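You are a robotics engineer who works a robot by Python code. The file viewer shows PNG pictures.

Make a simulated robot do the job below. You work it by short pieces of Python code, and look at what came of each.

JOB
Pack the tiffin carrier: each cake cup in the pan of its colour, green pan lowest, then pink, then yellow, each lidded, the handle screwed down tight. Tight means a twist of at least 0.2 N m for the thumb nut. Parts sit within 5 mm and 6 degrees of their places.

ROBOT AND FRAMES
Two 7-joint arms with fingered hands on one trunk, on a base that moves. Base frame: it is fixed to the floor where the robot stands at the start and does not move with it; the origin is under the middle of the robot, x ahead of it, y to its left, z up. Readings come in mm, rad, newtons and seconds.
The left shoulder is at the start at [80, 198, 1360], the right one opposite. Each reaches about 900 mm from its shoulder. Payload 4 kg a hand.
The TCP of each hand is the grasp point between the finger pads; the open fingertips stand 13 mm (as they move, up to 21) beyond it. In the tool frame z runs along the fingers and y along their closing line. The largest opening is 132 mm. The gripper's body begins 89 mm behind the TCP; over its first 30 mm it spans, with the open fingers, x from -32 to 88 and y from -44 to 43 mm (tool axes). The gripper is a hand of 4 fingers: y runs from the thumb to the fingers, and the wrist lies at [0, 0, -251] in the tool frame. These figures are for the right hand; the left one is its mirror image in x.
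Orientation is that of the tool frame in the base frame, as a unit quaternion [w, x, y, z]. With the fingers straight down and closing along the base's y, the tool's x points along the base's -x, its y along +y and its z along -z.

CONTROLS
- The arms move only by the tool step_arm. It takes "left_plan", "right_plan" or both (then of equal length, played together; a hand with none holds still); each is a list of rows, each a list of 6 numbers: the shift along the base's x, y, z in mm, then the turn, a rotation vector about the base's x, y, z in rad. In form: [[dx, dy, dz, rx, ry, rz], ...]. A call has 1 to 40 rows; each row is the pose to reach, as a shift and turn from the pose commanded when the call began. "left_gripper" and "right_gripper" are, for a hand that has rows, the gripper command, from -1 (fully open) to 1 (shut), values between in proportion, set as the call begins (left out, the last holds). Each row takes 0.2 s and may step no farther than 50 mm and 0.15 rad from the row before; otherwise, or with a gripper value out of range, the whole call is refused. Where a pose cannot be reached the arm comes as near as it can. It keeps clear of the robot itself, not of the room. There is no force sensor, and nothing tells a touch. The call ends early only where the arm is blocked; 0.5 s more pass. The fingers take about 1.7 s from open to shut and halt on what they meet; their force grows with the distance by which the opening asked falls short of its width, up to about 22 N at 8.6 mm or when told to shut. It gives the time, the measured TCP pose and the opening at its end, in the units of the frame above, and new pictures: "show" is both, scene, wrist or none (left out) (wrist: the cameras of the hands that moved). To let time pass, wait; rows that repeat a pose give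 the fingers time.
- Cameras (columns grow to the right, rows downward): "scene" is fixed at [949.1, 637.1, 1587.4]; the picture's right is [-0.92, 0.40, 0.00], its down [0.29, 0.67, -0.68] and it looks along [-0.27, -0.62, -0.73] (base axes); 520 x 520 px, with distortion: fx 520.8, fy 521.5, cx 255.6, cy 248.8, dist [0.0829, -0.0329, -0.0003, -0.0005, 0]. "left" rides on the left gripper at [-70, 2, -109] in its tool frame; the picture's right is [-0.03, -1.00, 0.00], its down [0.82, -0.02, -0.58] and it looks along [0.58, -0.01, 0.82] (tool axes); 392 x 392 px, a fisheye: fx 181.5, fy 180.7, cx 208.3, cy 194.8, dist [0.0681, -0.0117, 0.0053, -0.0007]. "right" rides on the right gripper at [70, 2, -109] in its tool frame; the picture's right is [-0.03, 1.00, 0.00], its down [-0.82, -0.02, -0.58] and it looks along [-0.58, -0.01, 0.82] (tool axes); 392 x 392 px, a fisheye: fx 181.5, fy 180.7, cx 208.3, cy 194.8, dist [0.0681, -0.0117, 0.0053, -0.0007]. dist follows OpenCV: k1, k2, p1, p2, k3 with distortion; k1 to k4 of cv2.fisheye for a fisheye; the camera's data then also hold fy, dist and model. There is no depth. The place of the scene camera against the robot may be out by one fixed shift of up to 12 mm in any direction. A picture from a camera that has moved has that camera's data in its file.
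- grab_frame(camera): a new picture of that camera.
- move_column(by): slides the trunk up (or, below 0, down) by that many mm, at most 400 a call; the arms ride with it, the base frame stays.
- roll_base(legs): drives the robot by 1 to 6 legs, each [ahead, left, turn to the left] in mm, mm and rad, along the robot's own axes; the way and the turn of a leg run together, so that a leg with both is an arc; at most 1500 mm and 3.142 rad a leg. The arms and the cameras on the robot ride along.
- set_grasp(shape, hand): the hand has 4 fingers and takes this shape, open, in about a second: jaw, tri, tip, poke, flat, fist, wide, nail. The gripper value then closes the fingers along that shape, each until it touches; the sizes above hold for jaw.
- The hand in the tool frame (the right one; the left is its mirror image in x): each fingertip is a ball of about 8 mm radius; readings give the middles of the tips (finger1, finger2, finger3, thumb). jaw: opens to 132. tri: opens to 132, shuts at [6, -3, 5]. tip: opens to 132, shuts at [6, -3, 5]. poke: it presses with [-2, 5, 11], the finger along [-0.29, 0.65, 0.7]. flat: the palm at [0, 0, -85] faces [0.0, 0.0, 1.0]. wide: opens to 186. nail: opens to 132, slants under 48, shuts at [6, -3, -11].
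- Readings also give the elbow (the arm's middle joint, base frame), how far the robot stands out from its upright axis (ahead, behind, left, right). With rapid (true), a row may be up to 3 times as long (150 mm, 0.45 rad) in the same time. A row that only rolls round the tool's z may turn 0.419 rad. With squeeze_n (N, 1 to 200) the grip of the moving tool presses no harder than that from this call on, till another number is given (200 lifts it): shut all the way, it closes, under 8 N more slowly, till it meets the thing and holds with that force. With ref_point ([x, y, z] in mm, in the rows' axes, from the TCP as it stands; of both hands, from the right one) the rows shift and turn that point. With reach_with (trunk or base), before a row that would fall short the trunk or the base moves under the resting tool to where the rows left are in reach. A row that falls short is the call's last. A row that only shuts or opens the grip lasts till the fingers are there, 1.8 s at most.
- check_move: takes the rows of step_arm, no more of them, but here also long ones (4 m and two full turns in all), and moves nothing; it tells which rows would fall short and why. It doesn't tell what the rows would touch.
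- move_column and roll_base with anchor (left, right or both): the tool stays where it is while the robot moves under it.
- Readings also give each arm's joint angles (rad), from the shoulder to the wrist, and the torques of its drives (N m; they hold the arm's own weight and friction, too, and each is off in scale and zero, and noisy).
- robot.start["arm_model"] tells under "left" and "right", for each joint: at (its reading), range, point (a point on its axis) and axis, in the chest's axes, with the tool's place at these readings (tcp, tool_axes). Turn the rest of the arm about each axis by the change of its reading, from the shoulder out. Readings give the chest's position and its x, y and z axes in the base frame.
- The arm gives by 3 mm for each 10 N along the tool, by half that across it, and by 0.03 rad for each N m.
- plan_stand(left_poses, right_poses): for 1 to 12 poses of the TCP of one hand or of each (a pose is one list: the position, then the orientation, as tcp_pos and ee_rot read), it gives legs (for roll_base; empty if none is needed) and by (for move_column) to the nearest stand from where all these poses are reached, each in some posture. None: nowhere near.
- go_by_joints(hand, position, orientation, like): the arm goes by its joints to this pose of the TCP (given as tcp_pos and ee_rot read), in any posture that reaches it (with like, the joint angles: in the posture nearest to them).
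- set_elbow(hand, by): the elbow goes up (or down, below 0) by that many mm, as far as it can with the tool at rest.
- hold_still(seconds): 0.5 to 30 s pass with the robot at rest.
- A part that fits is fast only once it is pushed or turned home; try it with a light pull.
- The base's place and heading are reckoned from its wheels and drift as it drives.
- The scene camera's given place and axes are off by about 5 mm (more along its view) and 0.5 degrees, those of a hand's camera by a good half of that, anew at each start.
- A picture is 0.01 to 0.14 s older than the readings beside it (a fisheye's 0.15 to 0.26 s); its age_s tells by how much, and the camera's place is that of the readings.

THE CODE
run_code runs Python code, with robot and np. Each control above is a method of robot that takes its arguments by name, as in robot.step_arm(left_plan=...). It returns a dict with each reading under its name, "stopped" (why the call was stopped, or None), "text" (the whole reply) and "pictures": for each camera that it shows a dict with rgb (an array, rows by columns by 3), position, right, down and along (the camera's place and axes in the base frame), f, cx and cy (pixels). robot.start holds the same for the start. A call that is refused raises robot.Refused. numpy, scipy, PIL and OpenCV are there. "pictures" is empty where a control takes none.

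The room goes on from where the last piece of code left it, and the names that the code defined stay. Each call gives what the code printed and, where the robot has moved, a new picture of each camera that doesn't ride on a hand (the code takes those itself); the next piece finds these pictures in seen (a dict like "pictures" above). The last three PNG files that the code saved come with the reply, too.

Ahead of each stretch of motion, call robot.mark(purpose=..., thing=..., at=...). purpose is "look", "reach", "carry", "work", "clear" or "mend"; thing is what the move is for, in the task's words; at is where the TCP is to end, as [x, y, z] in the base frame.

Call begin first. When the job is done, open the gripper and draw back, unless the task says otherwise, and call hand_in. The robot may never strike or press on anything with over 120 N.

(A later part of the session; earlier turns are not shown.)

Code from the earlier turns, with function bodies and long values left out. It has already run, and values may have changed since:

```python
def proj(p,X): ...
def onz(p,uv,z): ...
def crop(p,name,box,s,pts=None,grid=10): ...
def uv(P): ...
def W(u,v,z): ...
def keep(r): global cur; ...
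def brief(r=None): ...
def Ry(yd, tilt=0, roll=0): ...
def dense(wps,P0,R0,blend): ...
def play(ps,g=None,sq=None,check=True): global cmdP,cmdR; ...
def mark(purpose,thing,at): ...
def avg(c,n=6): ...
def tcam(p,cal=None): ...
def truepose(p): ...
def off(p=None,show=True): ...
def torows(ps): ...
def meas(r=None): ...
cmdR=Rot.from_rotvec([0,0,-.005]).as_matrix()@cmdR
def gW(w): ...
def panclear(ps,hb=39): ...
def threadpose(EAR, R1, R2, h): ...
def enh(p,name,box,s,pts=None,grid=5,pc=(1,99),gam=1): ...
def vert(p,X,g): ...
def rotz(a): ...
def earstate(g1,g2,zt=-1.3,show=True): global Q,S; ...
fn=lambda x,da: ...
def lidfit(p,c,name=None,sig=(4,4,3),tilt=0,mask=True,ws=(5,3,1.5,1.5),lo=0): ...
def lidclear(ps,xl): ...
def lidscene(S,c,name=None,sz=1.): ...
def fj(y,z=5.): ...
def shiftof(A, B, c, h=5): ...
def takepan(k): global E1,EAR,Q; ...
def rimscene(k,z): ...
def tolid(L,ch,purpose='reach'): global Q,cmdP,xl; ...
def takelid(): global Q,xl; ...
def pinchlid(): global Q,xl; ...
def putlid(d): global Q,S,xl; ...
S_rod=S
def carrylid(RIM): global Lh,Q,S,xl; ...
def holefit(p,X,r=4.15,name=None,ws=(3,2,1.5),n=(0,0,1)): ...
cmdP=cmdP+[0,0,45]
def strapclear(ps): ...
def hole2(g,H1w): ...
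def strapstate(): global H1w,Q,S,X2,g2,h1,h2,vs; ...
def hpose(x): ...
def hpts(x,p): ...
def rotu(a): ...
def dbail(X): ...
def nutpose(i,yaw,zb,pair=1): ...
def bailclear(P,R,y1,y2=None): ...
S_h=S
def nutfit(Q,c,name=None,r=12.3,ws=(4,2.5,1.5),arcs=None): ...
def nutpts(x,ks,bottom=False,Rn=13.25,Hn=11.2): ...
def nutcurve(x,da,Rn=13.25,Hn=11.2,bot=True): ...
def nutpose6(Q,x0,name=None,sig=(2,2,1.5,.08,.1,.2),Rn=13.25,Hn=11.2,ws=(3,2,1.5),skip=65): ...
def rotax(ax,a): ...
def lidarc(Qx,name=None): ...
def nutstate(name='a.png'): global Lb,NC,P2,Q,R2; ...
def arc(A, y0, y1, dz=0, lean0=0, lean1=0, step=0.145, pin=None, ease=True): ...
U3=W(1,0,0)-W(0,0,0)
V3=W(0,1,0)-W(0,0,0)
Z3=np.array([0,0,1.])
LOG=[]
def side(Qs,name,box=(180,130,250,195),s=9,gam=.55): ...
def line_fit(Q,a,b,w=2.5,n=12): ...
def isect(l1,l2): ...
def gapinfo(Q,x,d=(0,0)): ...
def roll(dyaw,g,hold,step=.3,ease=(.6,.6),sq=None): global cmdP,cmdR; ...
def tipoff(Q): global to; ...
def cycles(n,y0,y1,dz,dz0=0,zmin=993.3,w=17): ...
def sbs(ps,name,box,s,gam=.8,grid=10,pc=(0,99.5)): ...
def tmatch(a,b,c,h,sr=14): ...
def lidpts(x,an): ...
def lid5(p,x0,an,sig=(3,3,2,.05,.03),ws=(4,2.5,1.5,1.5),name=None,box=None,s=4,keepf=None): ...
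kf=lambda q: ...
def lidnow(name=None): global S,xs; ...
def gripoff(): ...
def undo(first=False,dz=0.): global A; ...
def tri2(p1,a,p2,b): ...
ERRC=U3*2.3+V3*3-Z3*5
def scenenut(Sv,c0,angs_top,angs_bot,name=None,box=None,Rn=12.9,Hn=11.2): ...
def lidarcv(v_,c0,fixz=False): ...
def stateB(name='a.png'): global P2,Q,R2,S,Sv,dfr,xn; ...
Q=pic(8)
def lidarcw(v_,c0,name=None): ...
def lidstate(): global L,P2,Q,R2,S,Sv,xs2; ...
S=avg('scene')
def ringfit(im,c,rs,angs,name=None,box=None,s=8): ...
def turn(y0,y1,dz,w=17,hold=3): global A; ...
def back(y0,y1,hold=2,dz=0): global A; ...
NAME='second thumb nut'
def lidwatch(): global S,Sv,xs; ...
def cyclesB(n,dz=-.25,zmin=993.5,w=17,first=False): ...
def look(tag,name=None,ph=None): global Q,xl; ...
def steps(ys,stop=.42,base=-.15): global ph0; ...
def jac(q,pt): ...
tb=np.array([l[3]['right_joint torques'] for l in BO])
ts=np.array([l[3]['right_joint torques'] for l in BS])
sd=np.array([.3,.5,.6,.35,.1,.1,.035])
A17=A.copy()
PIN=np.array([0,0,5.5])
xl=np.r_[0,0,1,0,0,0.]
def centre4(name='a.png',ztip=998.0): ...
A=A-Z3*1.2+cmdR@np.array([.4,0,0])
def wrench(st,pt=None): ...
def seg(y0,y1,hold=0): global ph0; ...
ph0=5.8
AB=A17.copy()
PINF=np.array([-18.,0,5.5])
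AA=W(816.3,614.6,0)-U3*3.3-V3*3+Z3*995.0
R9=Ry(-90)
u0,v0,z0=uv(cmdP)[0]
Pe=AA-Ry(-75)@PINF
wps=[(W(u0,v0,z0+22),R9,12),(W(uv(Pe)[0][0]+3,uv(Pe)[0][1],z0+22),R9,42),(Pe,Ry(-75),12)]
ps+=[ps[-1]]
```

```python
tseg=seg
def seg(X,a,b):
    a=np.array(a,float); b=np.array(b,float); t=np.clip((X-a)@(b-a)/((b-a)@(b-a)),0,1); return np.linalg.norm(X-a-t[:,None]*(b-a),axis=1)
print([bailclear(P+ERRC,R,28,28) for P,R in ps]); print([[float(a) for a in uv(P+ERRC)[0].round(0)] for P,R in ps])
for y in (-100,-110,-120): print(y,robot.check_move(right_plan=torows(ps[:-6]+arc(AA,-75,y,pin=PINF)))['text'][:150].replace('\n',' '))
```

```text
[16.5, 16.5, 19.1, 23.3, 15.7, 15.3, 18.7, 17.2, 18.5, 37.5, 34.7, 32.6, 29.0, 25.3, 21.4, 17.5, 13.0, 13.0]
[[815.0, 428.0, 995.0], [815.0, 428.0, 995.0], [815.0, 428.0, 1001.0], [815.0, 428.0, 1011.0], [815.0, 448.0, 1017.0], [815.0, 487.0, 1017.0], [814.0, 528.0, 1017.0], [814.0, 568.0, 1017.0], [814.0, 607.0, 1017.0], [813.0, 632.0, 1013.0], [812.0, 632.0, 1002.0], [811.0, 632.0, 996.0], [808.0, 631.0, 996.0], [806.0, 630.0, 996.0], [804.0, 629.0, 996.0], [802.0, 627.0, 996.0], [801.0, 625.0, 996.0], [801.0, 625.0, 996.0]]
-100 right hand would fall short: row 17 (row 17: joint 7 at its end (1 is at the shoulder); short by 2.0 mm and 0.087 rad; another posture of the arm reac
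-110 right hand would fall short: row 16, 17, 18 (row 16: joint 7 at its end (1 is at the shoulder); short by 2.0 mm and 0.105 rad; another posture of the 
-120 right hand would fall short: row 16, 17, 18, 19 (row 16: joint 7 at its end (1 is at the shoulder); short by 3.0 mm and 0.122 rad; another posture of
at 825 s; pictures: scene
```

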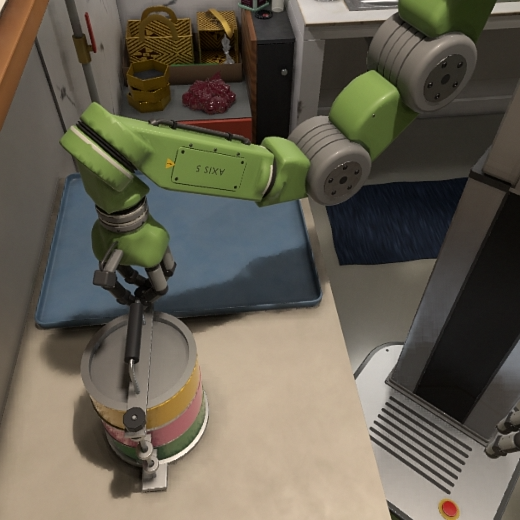

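```python
wps=[(W(u0,v0,z0+22),Ry(-89),12),(W(uv(Pe)[0][0]+3,uv(Pe)[0][1],z0+22),Ry(-87),42),(Pe,Ry(-75),12)]
ps=[(cmdP,cmdR)]*3+dense(wps,cmdP,cmdR,.8)+arc(AA,-75,-32,pin=PINF,ease=False); ps+=[ps[-1]]
print(min(bailclear(P+ERRC,R,28,28) for P,R in ps))
NAME='first thumb nut'; mark('reach',NAME,ps[-1][0]); play(ps,gW(40)); A=AA.copy(); PIN=PINF.copy(); brief()
xl=np.r_[-18,0,0,0,0,0.]; XDEF=np.array([-18,0,0.]); look('A open'); off(Q); print(cur['right_fingertips'],cur['right_joint torques'])
T=tcam(Q); enh(Q,'a.png',(160,150,265,245),9,np.r_[proj(T,np.array(cur['right_fingertips'])),proj(T,xl[None,:3])],5,(0,99),.55)
crop(Q['rgb'],'b.png',(0,0,392,392),2.3); print(lidwatch())
```

```text
11.3
t 830.3 stop None uvz [801.3 626.6 996.5] yaw -32.1 zax [-0. -0. -1.] w 40.8 chest 1418.5 q [0.1  0.58 0.18 1.14 2.19 2.45 1.9 ]
A open t 830.3 nut [-16.8   0.7  -0.6] ph 17.8 40 0.15 top [815.5 614.9 996.4] tcp z 995.8 j7 -0.18
  true-cmd uvz [ 3.2  2.  -4.7] mrad [-0.  0. -1.] reading-cmd [ 1.7  2.5 -4. ]
[[18.0, 28.0, 5.2], [-18.6, 27.8, 4.5], [-18.4, -28.3, 5.3], [18.5, -28.3, 5.8]] [-0.2, 16.7, 15.93, 6.72, 0.2, -0.09, -0.18]
(array([ 1.1, -1.5, -0.1]), array([0.7, 0.3]))
at 830 s; pictures: scene, a.png, b.png
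```

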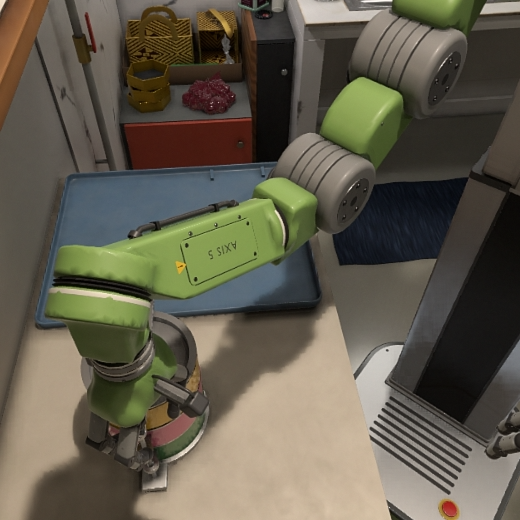

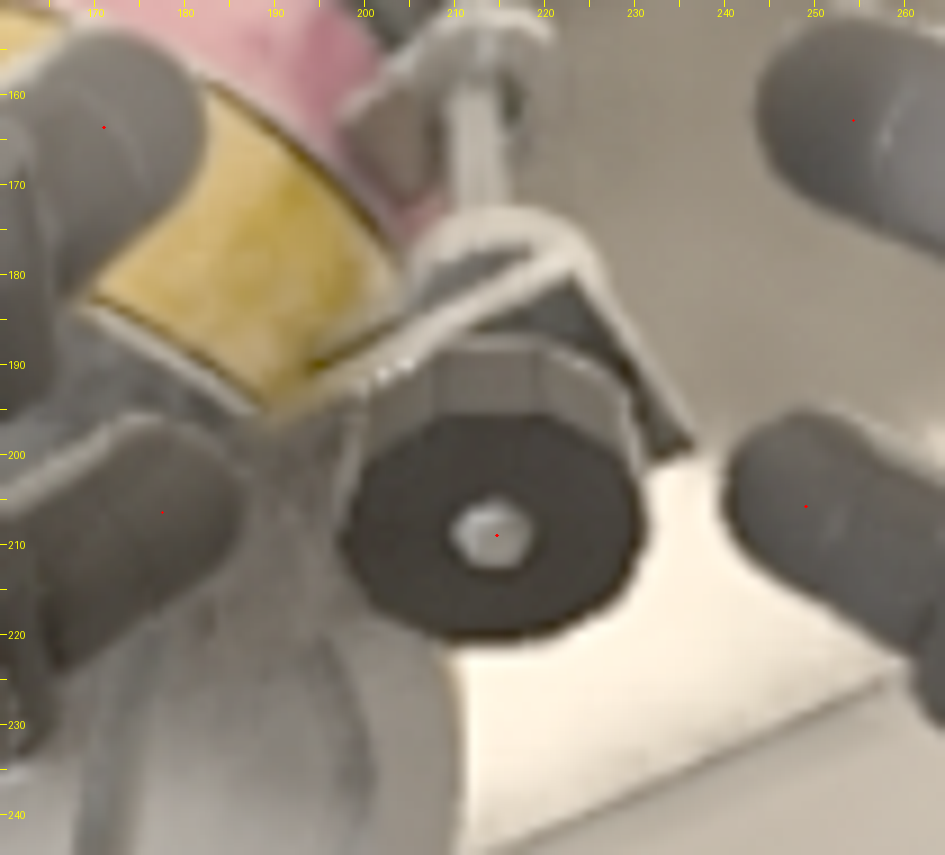

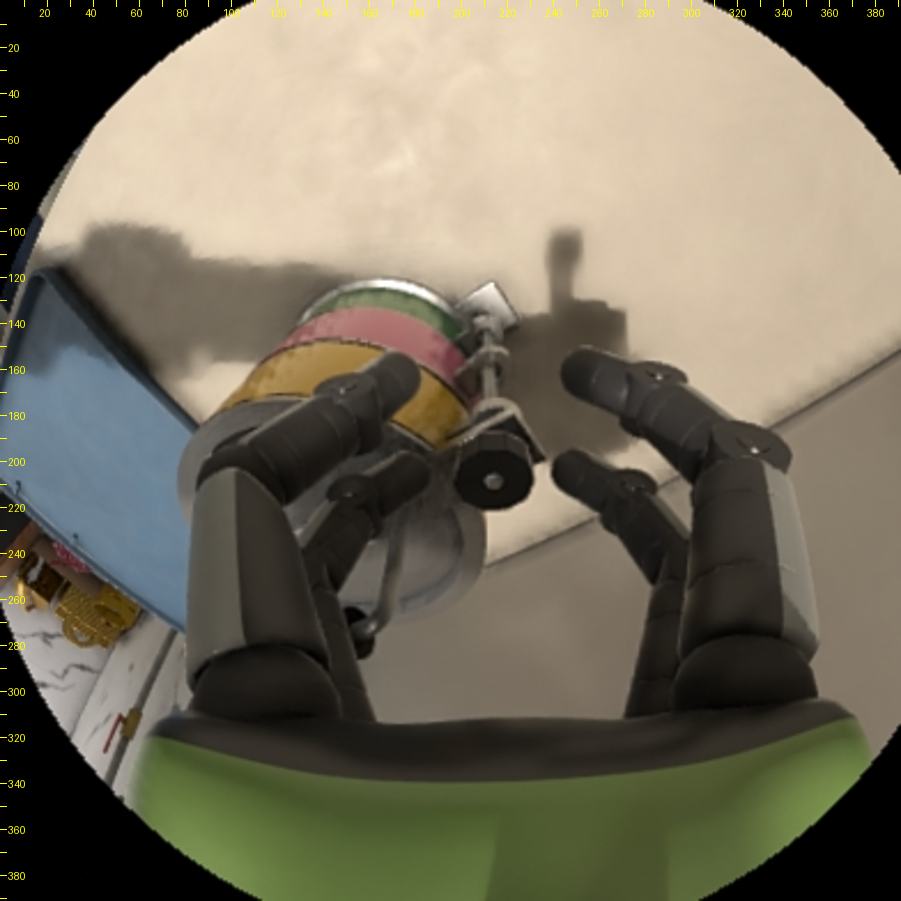

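```python
bA=np.array([-.3,16.5,15.9,6.7,.12,-.06,-.15]); sdA=np.array([.3,1.,1.,.6,.1,.1,.035])
def wrench(st):
    J=jac(np.array(st['right_joint angles']),np.array([PIN[0],0,5.]))[[0,1,2,5]]; return np.linalg.lstsq(J.T/sdA[:,None],(np.array(st['right_joint torques'])-bA)/sdA,rcond=None)[0]
def showA(n=3,name='a.png'): sbs([l[1] for l in LOG[-n:]],name,(180,165,250,235),7,.55,5)
def tseg(y0,y1,hold=0,g=None,pre=None):
    global ph0
    ps=[pre or (cmdP,cmdR)]*hold+arc(A,y0,y1); mark('work',NAME+' (tighten)',ps[-1][0]); play(ps,g); look('seg'); ph=np.degrees(xl[5])
    print('    yaw',y1,'lag',round((ph0-ph+6)%36-6,1),'wrench',wrench(cur).round(2),cur['right_fingertips'],cur['right_gripper_width']); ph0=ph
ph0=np.degrees(xl[5]); A=A+cmdR@np.array([1.2,.6,0]); P=A-cmdR@PIN
mark('work',NAME+' (tighten)',P); play([(P,cmdR)]); 
tseg(-32,-60,4,gW(15.5)); showA(2)
```

```text
seg t 833.5 nut [-18.   -0.6  -1.5] ph 27.2 43 0.1 top [813.2 615.2 997.6] tcp z 996.1 j7 -0.05
    yaw -60 lag 26.6 wrench [-1.32  0.7  -1.76  0.11] [[18.3, 4.4, -0.3], [-18.7, 18.1, 4.4], [-17.3, -18.5, 4.5], [17.9, -9.2, 0.9]] 19.4
at 834 s; pictures: scene, a.png
```

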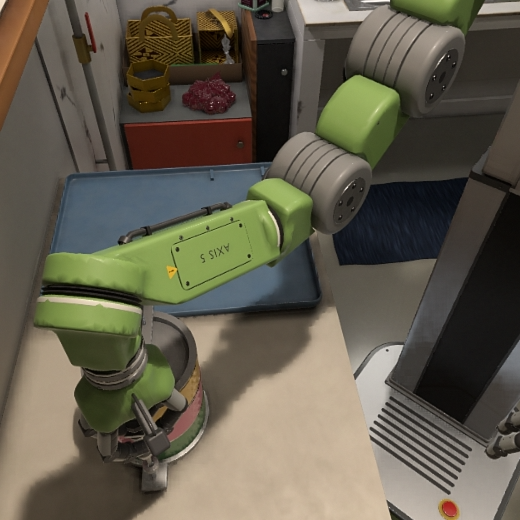

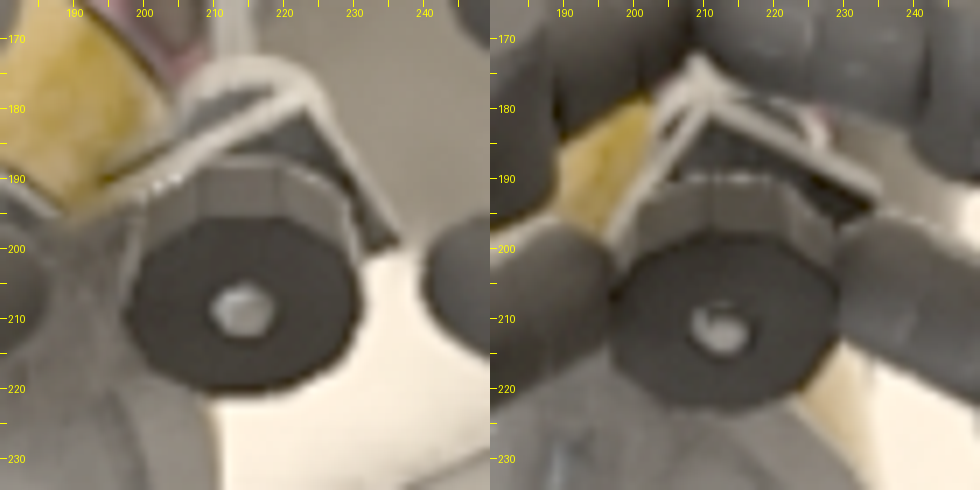

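```python
tseg(-60,-70); tseg(-70,-80); showA(3)
```

```text
seg t 834.6 nut [-16.2  -0.3  -1.7] ph 19.7 38 0.12 top [813.7 617.1 997.9] tcp z 996.1 j7 0.01
    yaw -70 lag 7.5 wrench [-0.56 -0.86 -3.51  0.15] [[17.6, 5.0, 0.0], [-18.7, 18.1, 4.4], [-17.7, -17.8, 3.4], [17.9, -9.2, 0.9]] 19.2
seg t 835.7 nut [-16.5   0.1  -2.6] ph 16.8 30 0.09 top [813.6 617.5 998.4] tcp z 995.8 j7 0.05
    yaw -80 lag 2.9 wrench [ 0.41 -1.73 -0.42  0.17] [[17.4, 3.9, -0.4], [-18.7, 18.1, 4.4], [-18.3, -17.3, 3.9], [17.9, -9.2, 0.9]] 19.3
at 836 s; pictures: scene, a.png
```

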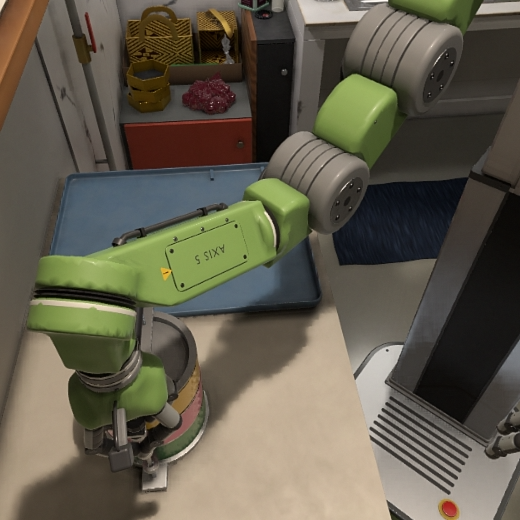

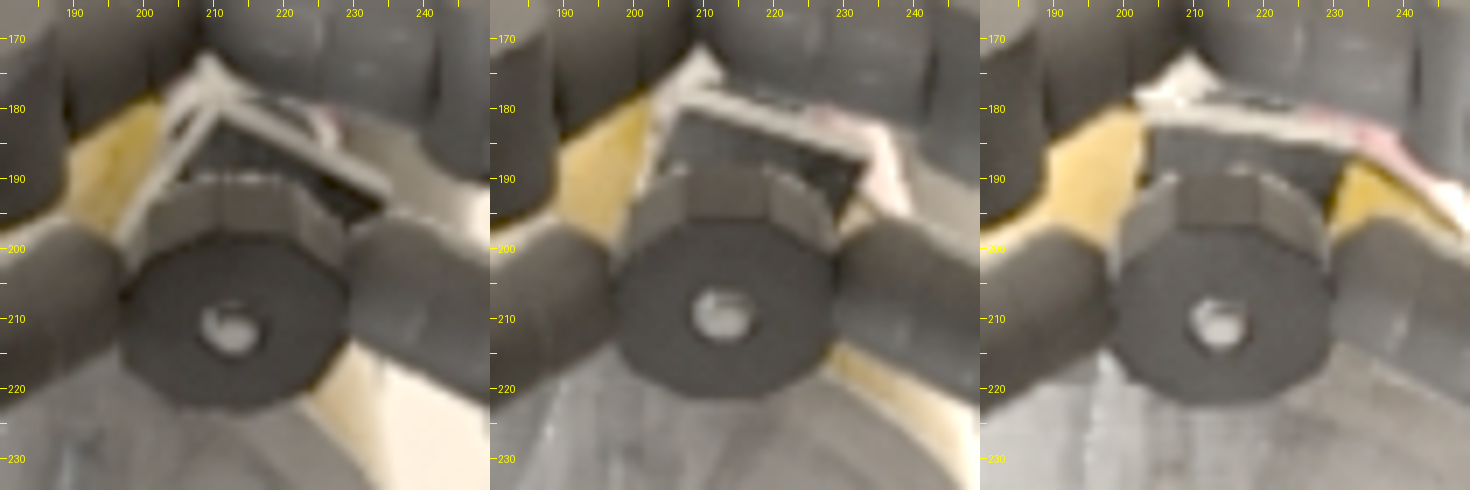

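```python
def twist(n=2):
    ws=[wrench(cur)]; js=[cur['right_joint torques'][6]]
    for i in range(n): keep(robot.hold_still(seconds=.5)); ws.append(wrench(cur)); js.append(cur['right_joint torques'][6])
    print('    twist',np.round([w[3] for w in ws],2),'mean',np.mean(ws,0).round(3),'j7',js)
tseg(-80,-91); twist(2); showA(3); print(cur['right_joint angles'])
```

```text
seg t 836.8 nut [-16.4   0.5  -2.3] ph 15.9 41 0.13 top [813.7 617.2 999.3] tcp z 997.0 j7 0.02
    yaw -91 lag 1.0 wrench [ 0.15 -2.04 -0.88  0.13] [[17.0, 5.1, -0.1], [-18.0, 18.9, 4.3], [-18.3, -17.3, 3.9], [17.9, -9.2, 0.9]] 19.2
    twist [0.13 0.17 0.17] mean [-0.11 -1.97 -0.75  0.16] j7 [0.02, 0.06, 0.06]
[0.103, 0.7, 0.051, 1.122, 2.241, 2.391, 2.965]
at 838 s; pictures: scene, a.png
```

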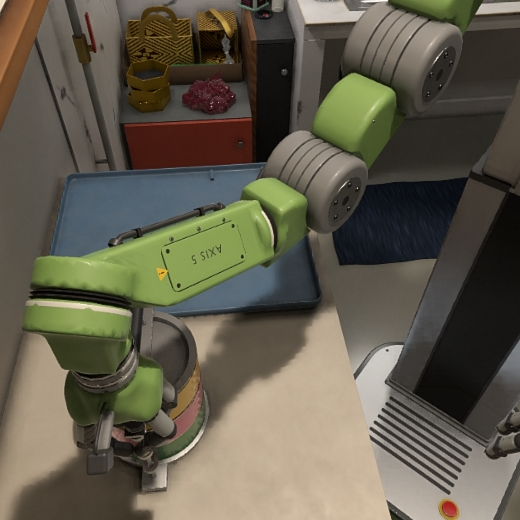

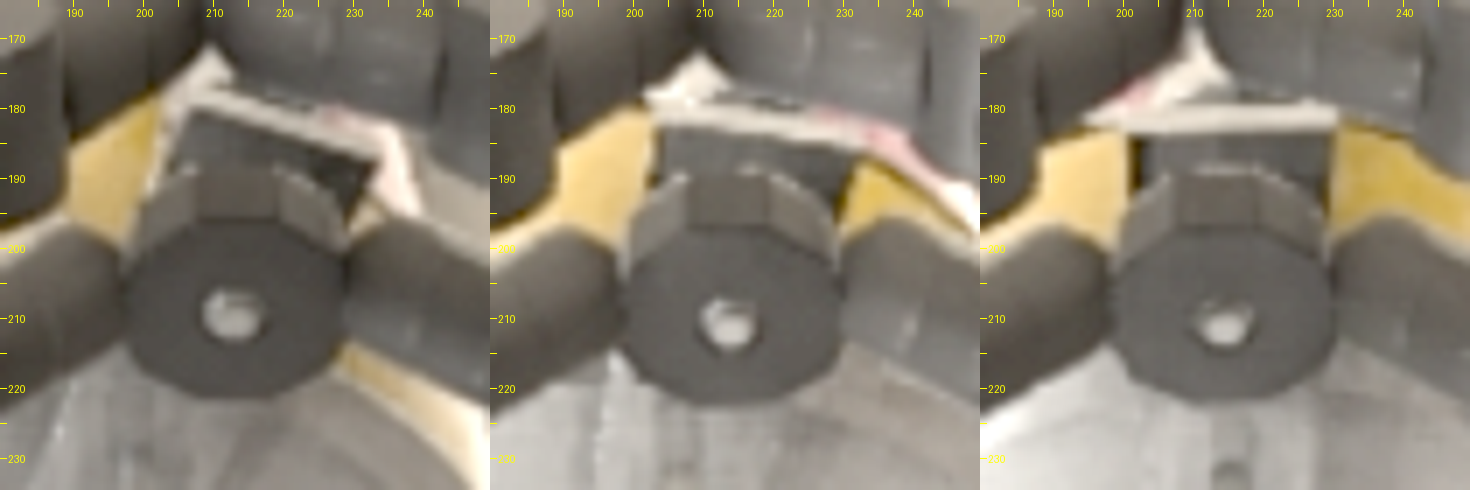

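```python
A=A+cmdR@np.array([0,.5,0])
back(-91,-50,hold=3); look('A open'); ph0=np.degrees(xl[5]); print(cur['right_joint torques'])
tseg(-50,-70,5,gW(15.5)); showA(2)
```

```text
A open t 840.6 nut [-16.8  -0.1  -2.4] ph 17.0 43 0.12 top [813.7 617.4 997.9] tcp z 995.5 j7 -0.09
[-0.32, 16.98, 15.81, 6.72, 0.12, -0.07, -0.09]
seg t 843.9 nut [-18.6  -0.5  -3.8] ph 7.2 36 0.08 top [811.4 617.8 999.7] tcp z 995.9 j7 0.02
    yaw -70 lag 9.8 wrench [-5.72 -2.22 -2.55  0.13] [[18.6, 4.9, -0.1], [-18.2, 18.1, 5.0], [-18.0, -17.7, 4.6], [17.8, -9.9, 1.3]] 19.9
at 844 s; pictures: scene, a.png
```

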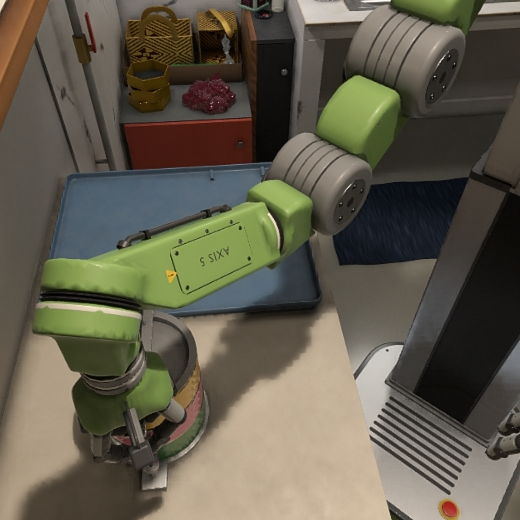

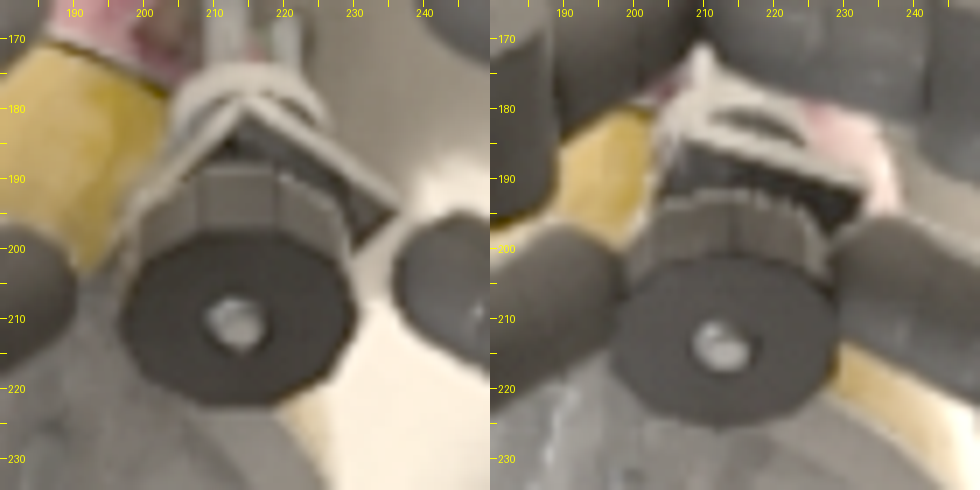

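```python
back(-70,-43,hold=3); look('A open'); ph0=np.degrees(xl[5]); print(cur['right_joint torques'],wrench(cur).round(2))
T=tcam(Q); P2,R2=truepose(Q); hp=proj(T,xl[None,:3])[0]; print('px',hp.round(1),'at z 996.3',onz(T,hp,P2[2]-996.3)[0].round(1),'balls',proj(T,np.array(cur['right_fingertips']))[1:3].round(1),'axis at ball depth',proj(T,np.array([xl[0],xl[1],4.8])).round(1))
showA(1)
```

```text
A open t 846.6 nut [-16.9  -0.6  -1.1] ph 30.3 45 0.13 top [813.2 614.4 997.4] tcp z 996.4 j7 -0.11
[-1.03, 16.07, 15.82, 7.33, 0.21, -0.11, -0.11] [0.58 1.52 0.47 0.06]
px [212.9 209.6] at z 996.3 [-17.9  -0.6   0.1] balls [[245.2 204.7]
 [181.2 206.8]] axis at ball depth [[212.8 204.7]]
at 847 s; pictures: scene, a.png
```

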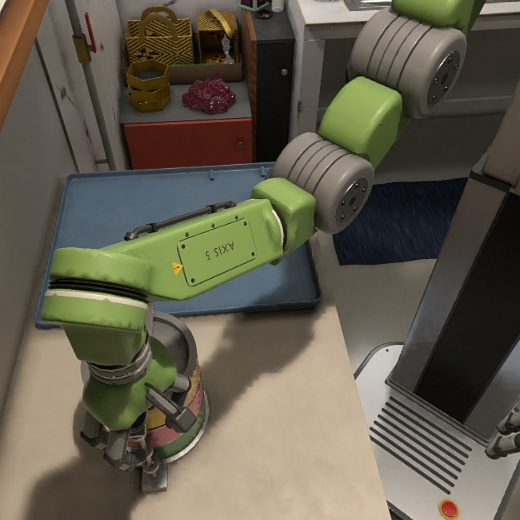

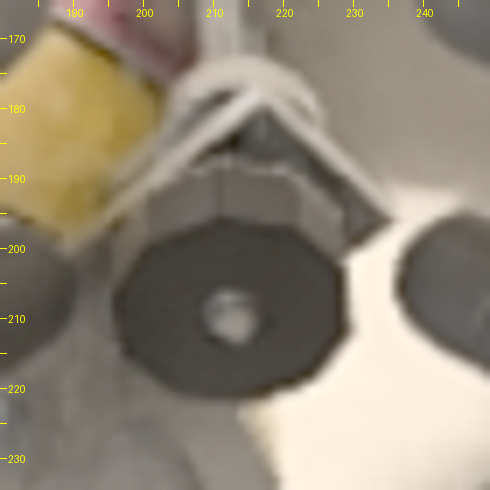

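```python
bA[4]=.15
tseg(-43,-59,7,1.0); twist(1); showA(2)
```

```text
seg t 853.8 nut [-17.3  -0.4  -2.1] ph 27.4 41 0.11 top [813.  617.1 997.2] tcp z 995.2 j7 0.07
    yaw -59 lag 2.8 wrench [ 1.89 -0.29 -6.44  0.22] [[18.2, 5.5, 4.1], [-17.2, 17.3, 4.3], [-18.6, -18.1, 3.3], [18.3, -2.0, 4.3]] 4.8
    twist [0.22 0.16] mean [ 2.12  0.16 -6.53  0.19] j7 [0.07, 0.0]
at 854 s; pictures: scene, a.png
```

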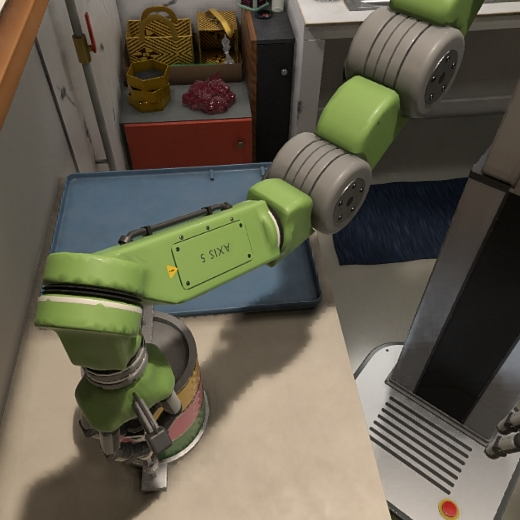

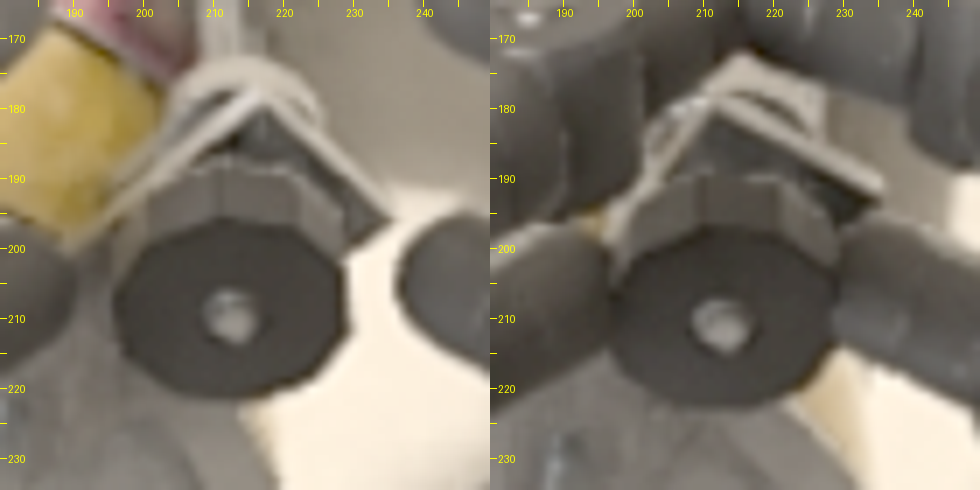

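```python
A=A-Z3*.8
tseg(-59,-75); twist(1); tseg(-75,-91); twist(1); showA(3)
```

```text
seg t 855.3 nut [-16.3  -0.3  -2.8] ph 25.1 40 0.1 top [813.  617.9 999.2] tcp z 996.4 j7 -0.01
    yaw -75 lag 2.4 wrench [-0.38 -1.37 -6.1   0.11] [[18.2, 5.5, 4.1], [-17.2, 17.3, 4.3], [-18.6, -18.1, 3.3], [18.3, -2.0, 4.3]] 4.8
    twist [0.11 0.16] mean [-0.56 -1.24 -5.59  0.14] j7 [-0.01, 0.03]
seg t 856.7 nut [-16.7  -0.2  -2.7] ph 24.8 38 0.15 top [814.3 616.9 996.6] tcp z 993.9 j7 0.11
    yaw -91 lag 0.2 wrench [ 1.31 -1.26 -4.09  0.24] [[18.2, 5.5, 4.1], [-17.2, 17.3, 4.3], [-18.6, -18.1, 3.3], [18.3, -2.0, 4.3]] 4.8
    twist [0.24 0.18] mean [ 1.62 -1.25 -4.08  0.21] j7 [0.11, 0.05]
at 857 s; pictures: scene, a.png
```

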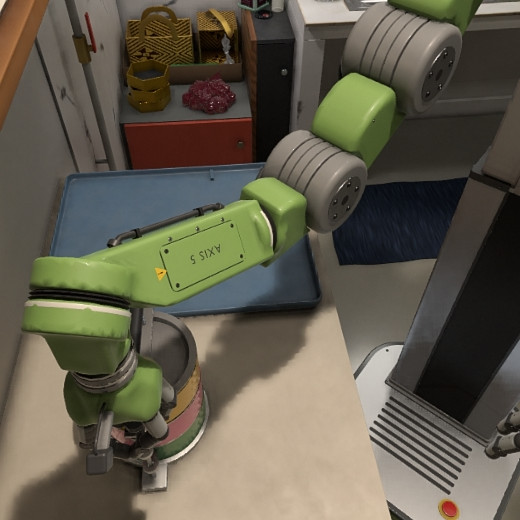

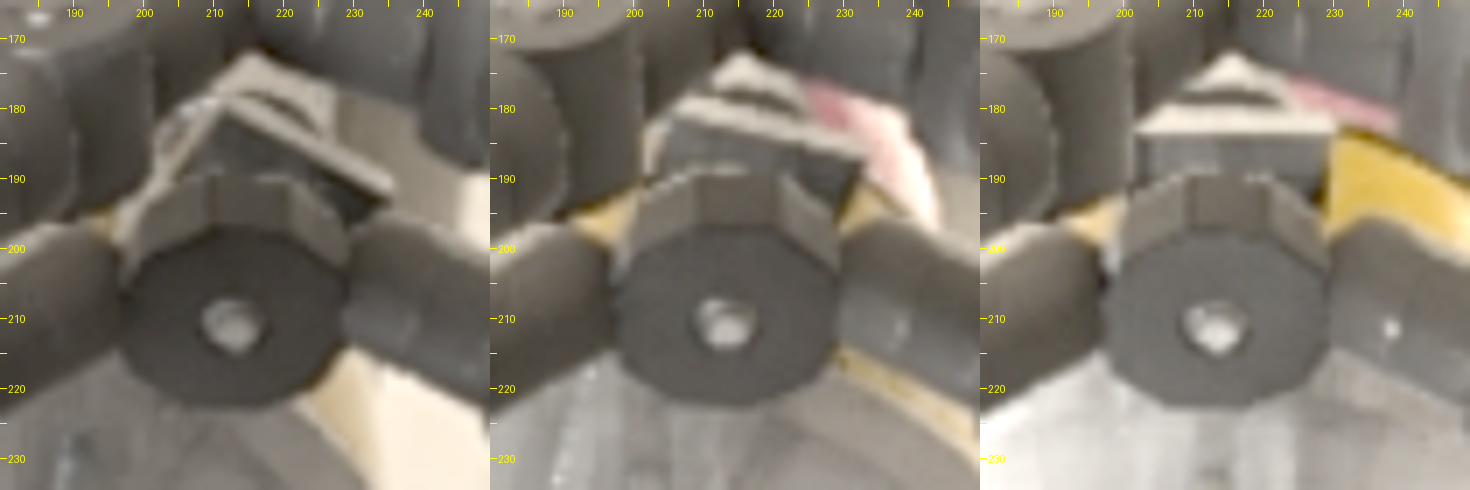

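```python
back(-91,-45,hold=4); look('A open'); ph0=np.degrees(xl[5]); print(cur['right_joint torques'],cur['right_fingertips'])
tseg(-45,-68,8,1.0); twist(1); showA(2)
```

```text
A open t 860.5 nut [-17.    0.4  -2. ] ph 34.0 47 0.1 top [813.  616.6 997.4] tcp z 995.4 j7 -0.18
[0.2, 16.25, 16.41, 7.29, 0.04, -0.01, -0.18] [[18.0, 24.8, 4.7], [-17.4, 24.7, 4.6], [-17.4, -24.5, 5.8], [18.5, -24.9, 6.0]]
seg t 864.9 nut [-16.4   0.4  -2.9] ph 29.8 40 0.14 top [814.  617.4 997.9] tcp z 995.0 j7 0.12
    yaw -68 lag 4.2 wrench [-0.59  1.71 -3.93  0.3 ] [[17.8, 6.2, 5.4], [-17.2, 18.2, 3.8], [-18.0, -17.0, 3.6], [17.8, -2.6, 5.0]] 3.2
    twist [0.3  0.18] mean [-0.92  1.52 -4.31  0.24] j7 [0.12, 0.01]
at 865 s; pictures: scene, a.png
```

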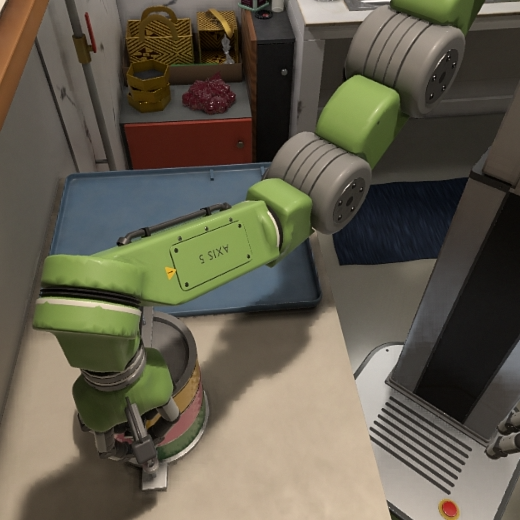

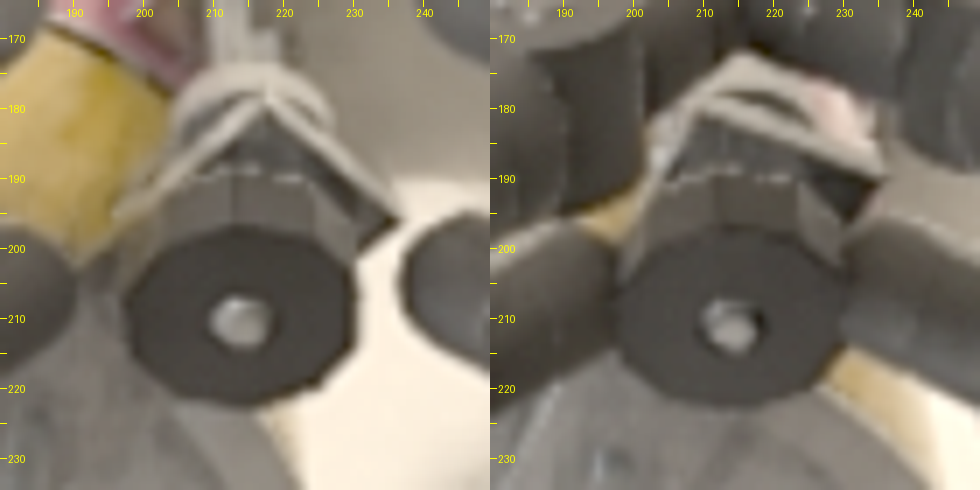

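```python
tseg(-68,-91); twist(2); showA(2); print(lidwatch(),shiftof(S_rod,S,(143,489)))
```

```text
seg t 866.6 nut [-16.3   0.4  -3.2] ph 29.7 35 0.14 top [813.2 618.3 997.1] tcp z 993.9 j7 0.09
    yaw -91 lag 0.1 wrench [ 2.24  1.59 -4.21  0.27] [[17.8, 6.2, 5.4], [-17.2, 18.2, 3.8], [-18.0, -17.0, 3.6], [17.8, -2.6, 5.0]] 3.2
    twist [0.27 0.19 0.24] mean [ 2.37  1.29 -4.74  0.23] j7 [0.09, 0.02, 0.07]
(array([ 1.2, -0.7,  0. ]), array([-2.5, -1.1])) (array([-0.25,  0.08]), 0.76)
at 868 s; pictures: scene, a.png
```

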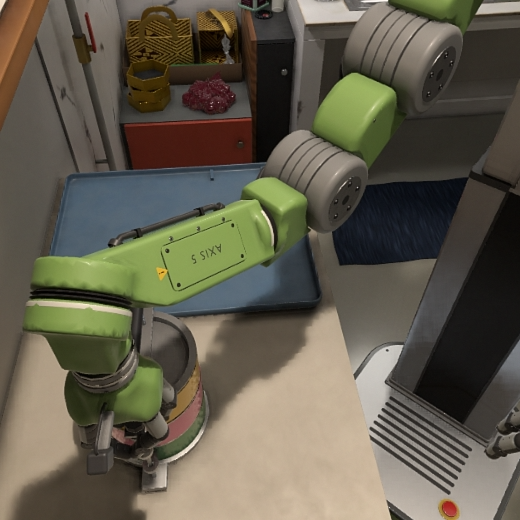

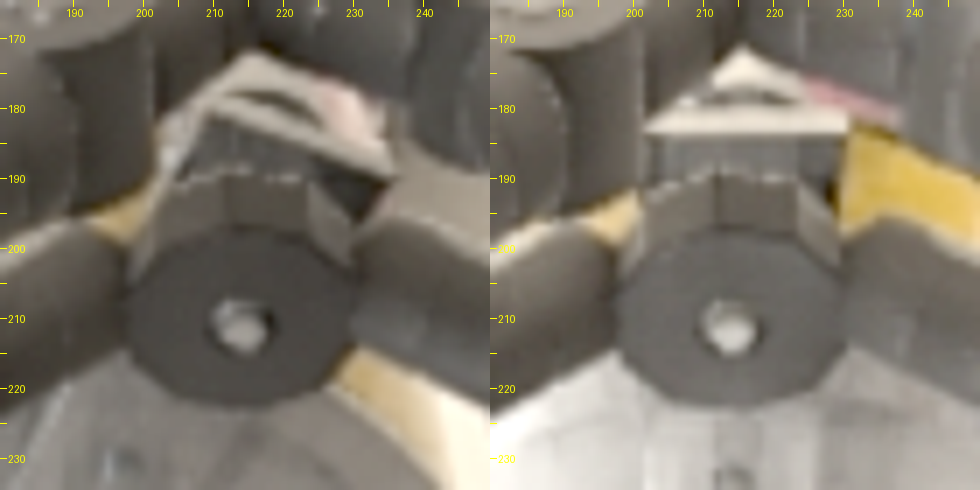

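```python
def lidA(name='b.png'):
    global S
    import io,contextlib
    with contextlib.redirect_stdout(io.StringIO()): S=avg('scene')
    sbs([S_h,S],name,(130,300,215,480),6)
    return ringfit(S,[818.9,519.8,974.6,.01],(76.2,65.7),np.linspace(190,250,20)),ringfit(S_h,[818.2,521,974.6,.01],(76.2,65.7),np.linspace(190,250,20))
back(-91,-49,hold=4); look('A open'); ph0=np.degrees(xl[5]); print(cur['right_joint torques'],lidA())
tseg(-49,-91,8,1.0); twist(2); showA(2)
```

```text
A open t 870.9 nut [-16.5  -0.2  -2.1] ph 35.2 45 0.14 top [813.8 617.1 998.5] tcp z 996.4 j7 -0.11
[-0.4, 17.29, 16.15, 6.83, 0.1, -0.05, -0.11] ((array([819.85, 519.81,  -0.  ]), 40, 0.19), (array([818.55, 521.31,   0.  ]), 40, 0.19))
seg t 879.2 nut [-17.7  -0.2  -3. ] ph 28.0 38 0.11 top [814.2 618.5 998.2] tcp z 995.2 j7 -0.02
    yaw -91 lag 7.2 wrench [-4.19 -0.99 -4.33  0.11] [[18.2, 4.9, 3.4], [-17.8, 17.4, 3.6], [-17.8, -17.9, 5.2], [17.2, -4.3, 4.7]] 6.7
    twist [0.11 0.07 0.06] mean [-4.29 -0.97 -4.39  0.08] j7 [-0.02, -0.06, -0.07]
at 882 s; pictures: scene, b.png, a.png
```

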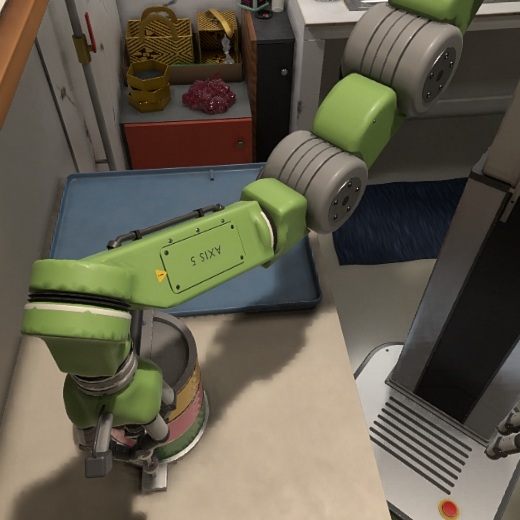

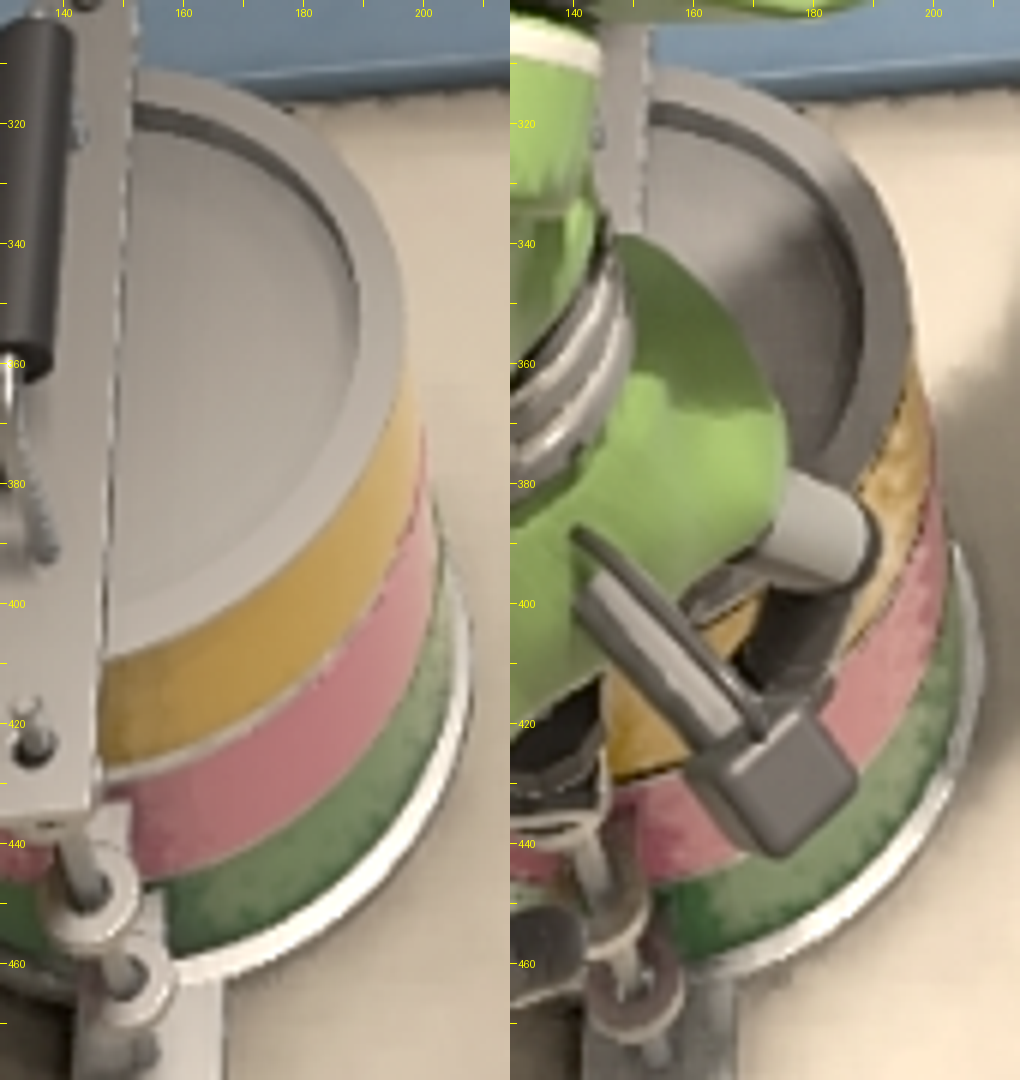

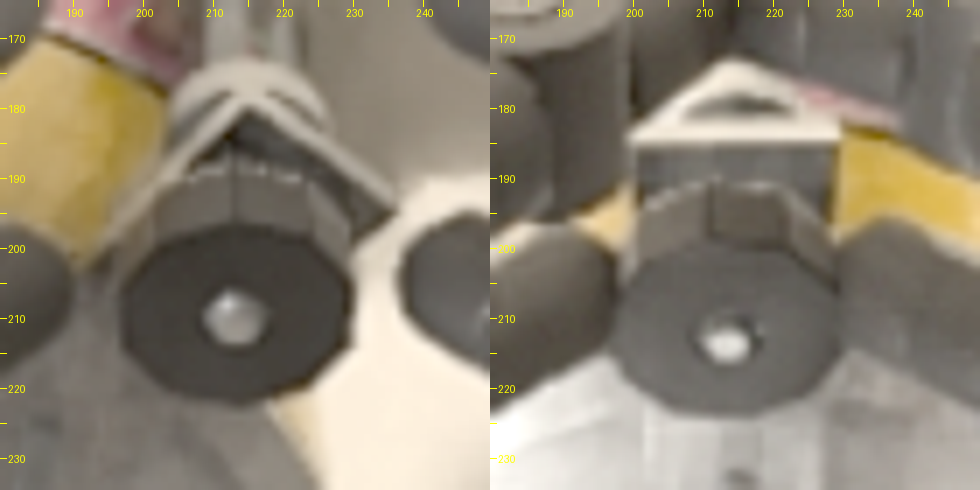

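```python
def tslow(y0,y1,hold=0,g=None,dz=0,step=.07):
    global ph0,A
    ps=[(cmdP,cmdR)]*max(hold-2,0)+[(cmdP+Z3*dz,cmdR)]*min(hold,2); A=A+Z3*dz
    ps+=arc(A,y0,y1,step=step); mark('work',NAME+' (tighten)',ps[-1][0]); play(ps,g); look('seg'); ph=np.degrees(xl[5])
    print('    yaw',y1,'lag',round((ph0-ph+6)%36-6,1),'wrench',wrench(cur).round(2),cur['right_fingertips'],cur['right_gripper_width']); ph0=ph
back(-91,-50,hold=4,dz=.6); look('A open'); ph0=np.degrees(xl[5]); print(cur['right_joint torques'])
tslow(-50,-70,9,1.0,-1.2); showA(2)
```

```text
A open t 885.4 nut [-16.9   0.   -1.1] ph 32.5 44 0.14 top [813.  616.4 997.9] tcp z 996.7 j7 -0.11
[-0.09, 17.16, 16.13, 6.73, 0.1, -0.03, -0.11]
seg t 893.5 nut [-17.4   0.6  -2.2] ph 13.8 33 0.13 top [814.6 617.4 996.6] tcp z 994.4 j7 0.09
    yaw -70 lag 18.7 wrench [ 0.45  1.17 -1.34  0.26] [[18.9, 4.7, 4.3], [-17.7, 18.6, 4.1], [-18.5, -16.8, 3.7], [17.7, -4.9, 4.4]] 8.1
at 894 s; pictures: scene, a.png
```

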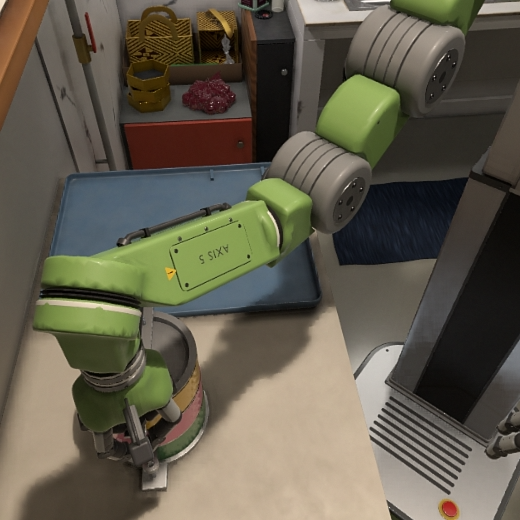

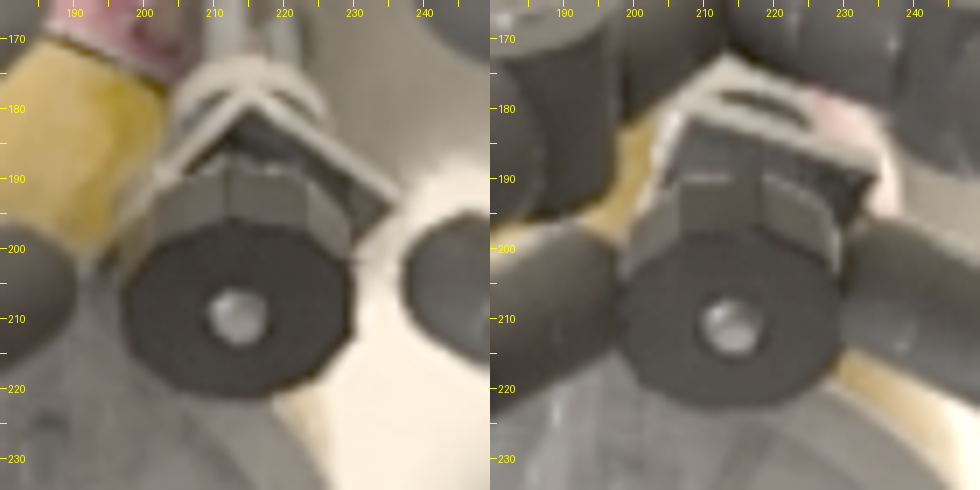

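```python
twist(2); tslow(-70,-75); twist(1); showA(2)
```

```text
twist [0.26 0.24 0.24] mean [ 0.56  0.95 -1.45  0.25] j7 [0.09, 0.08, 0.08]
seg t 897.4 nut [-16.8   0.4  -2.9] ph 8.6 43 0.14 top [812.8 617.3 998.2] tcp z 995.3 j7 0.1
    yaw -75 lag 5.2 wrench [-0.68  1.06 -2.74  0.27] [[18.9, 4.7, 4.3], [-17.7, 18.6, 4.1], [-18.5, -16.8, 3.7], [17.7, -4.9, 4.4]] 8.1
    twist [0.27 0.29] mean [-0.84  1.1  -3.45  0.28] j7 [0.1, 0.12]
at 900 s; pictures: scene, a.png
```

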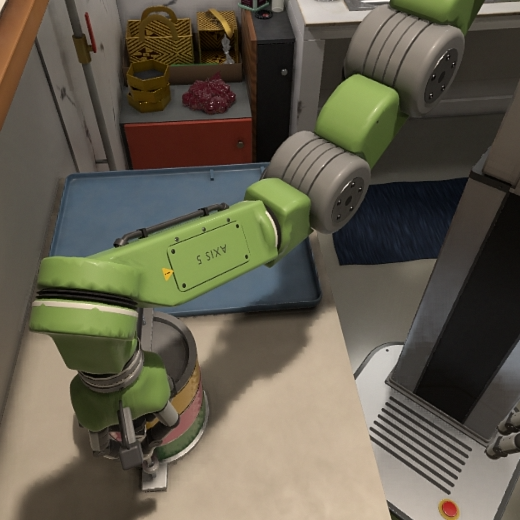

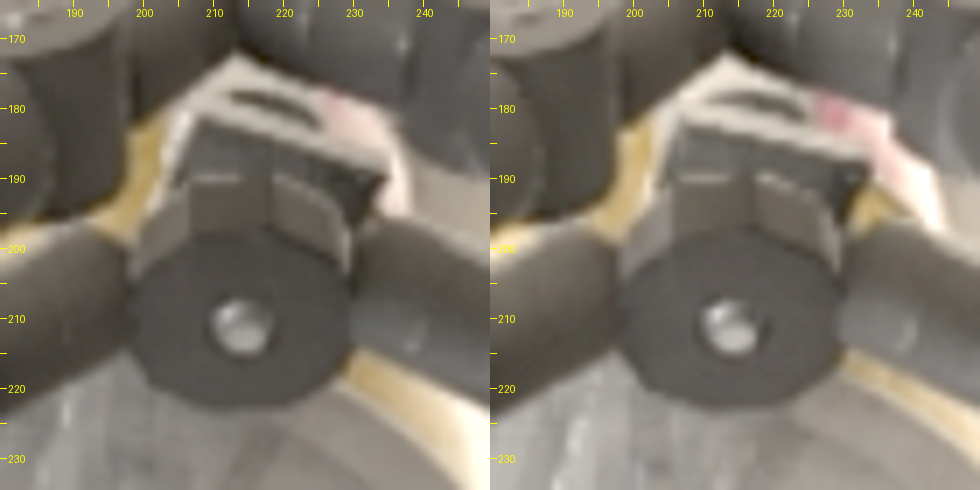

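```python
AAf=A.copy(); A=AB-Z3*2.2; PINN=np.array([17.3,0,5.5]); u0,v0,z0=uv(cmdP)[0]; Pe=A-Ry(-74)@PINN; ue,ve,ze=uv(Pe)[0]
wps=[(W(u0+3,v0,z0+22),Ry(-86),12),(W(uv(A)[0][0],ve,z0+22),Ry(-88),42),(Pe,Ry(-74),12)]
ps=[(cmdP,cmdR)]*4+dense(wps,cmdP,cmdR,.8); ps+=[ps[-1]]
print([bailclear(P+ERRC,R,28,28) for P,R in ps]); print([[float(a) for a in uv(P+ERRC)[0].round(0)] for P,R in ps])
NAME='second thumb nut'; mark('reach',NAME,ps[-1][0]); play(ps,gW(40)); PIN=PINN.copy(); brief()
xl=np.r_[18,0,0,0,0,0.]; XDEF=np.array([18,0,0.]); look('B open'); print(cur['right_fingertips'],cur['right_joint torques'])
T=tcam(Q); P2,R2=truepose(Q); hp=proj(T,xl[None,:3])[0]; print('px',hp.round(1),'at z 995.8',onz(T,hp,P2[2]-995.8)[0].round(1))
sbs([LOG[-1][1]],'a.png',(180,130,250,195),9,.55,5); print(lidwatch()); sbs([S_h,S],'b.png',(90,280,215,500),5.5)
```

```text
[33.6, 33.6, 33.6, 33.6, 35.0, 37.2, 18.8, 14.9, 18.3, 16.4, 16.6, 34.4, 31.9, 30.3, 30.3]
[[810.0, 633.0, 994.0], [810.0, 633.0, 994.0], [810.0, 633.0, 994.0], [810.0, 633.0, 994.0], [811.0, 633.0, 1001.0], [813.0, 633.0, 1013.0], [814.0, 604.0, 1016.0], [814.0, 563.0, 1016.0], [814.0, 522.0, 1016.0], [815.0, 481.0, 1016.0], [815.0, 440.0, 1016.0], [816.0, 411.0, 1013.0], [819.0, 411.0, 1001.0], [820.0, 411.0, 994.0], [820.0, 411.0, 994.0]]
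t 904.1 stop None uvz [822.3 414.2 993.7] yaw -74.1 zax [-0.  0. -1.] w 39.4 chest 1419.0 q [0.5  0.14 0.53 1.36 1.96 2.75 1.99]
B open t 904.1 nut [16.5 -0.1 -1.5] ph 34.0 46 0.1 top [814.2 427.3 995.5] tcp z 993.9 j7 -0.19
[[17.7, 28.6, 4.5], [-18.6, 27.7, 5.1], [-18.1, -27.8, 4.2], [17.3, -28.0, 5.3]] [-0.76, 11.98, 15.6, 6.83, 0.03, 0.0, -0.19]
px [213. 170.] at z 995.8 [16.7 -0.1 -1.9]
(array([ 1. , -1.4, -0.1]), array([0.3, 0.1]))
at 904 s; pictures: scene, a.png, b.png
```

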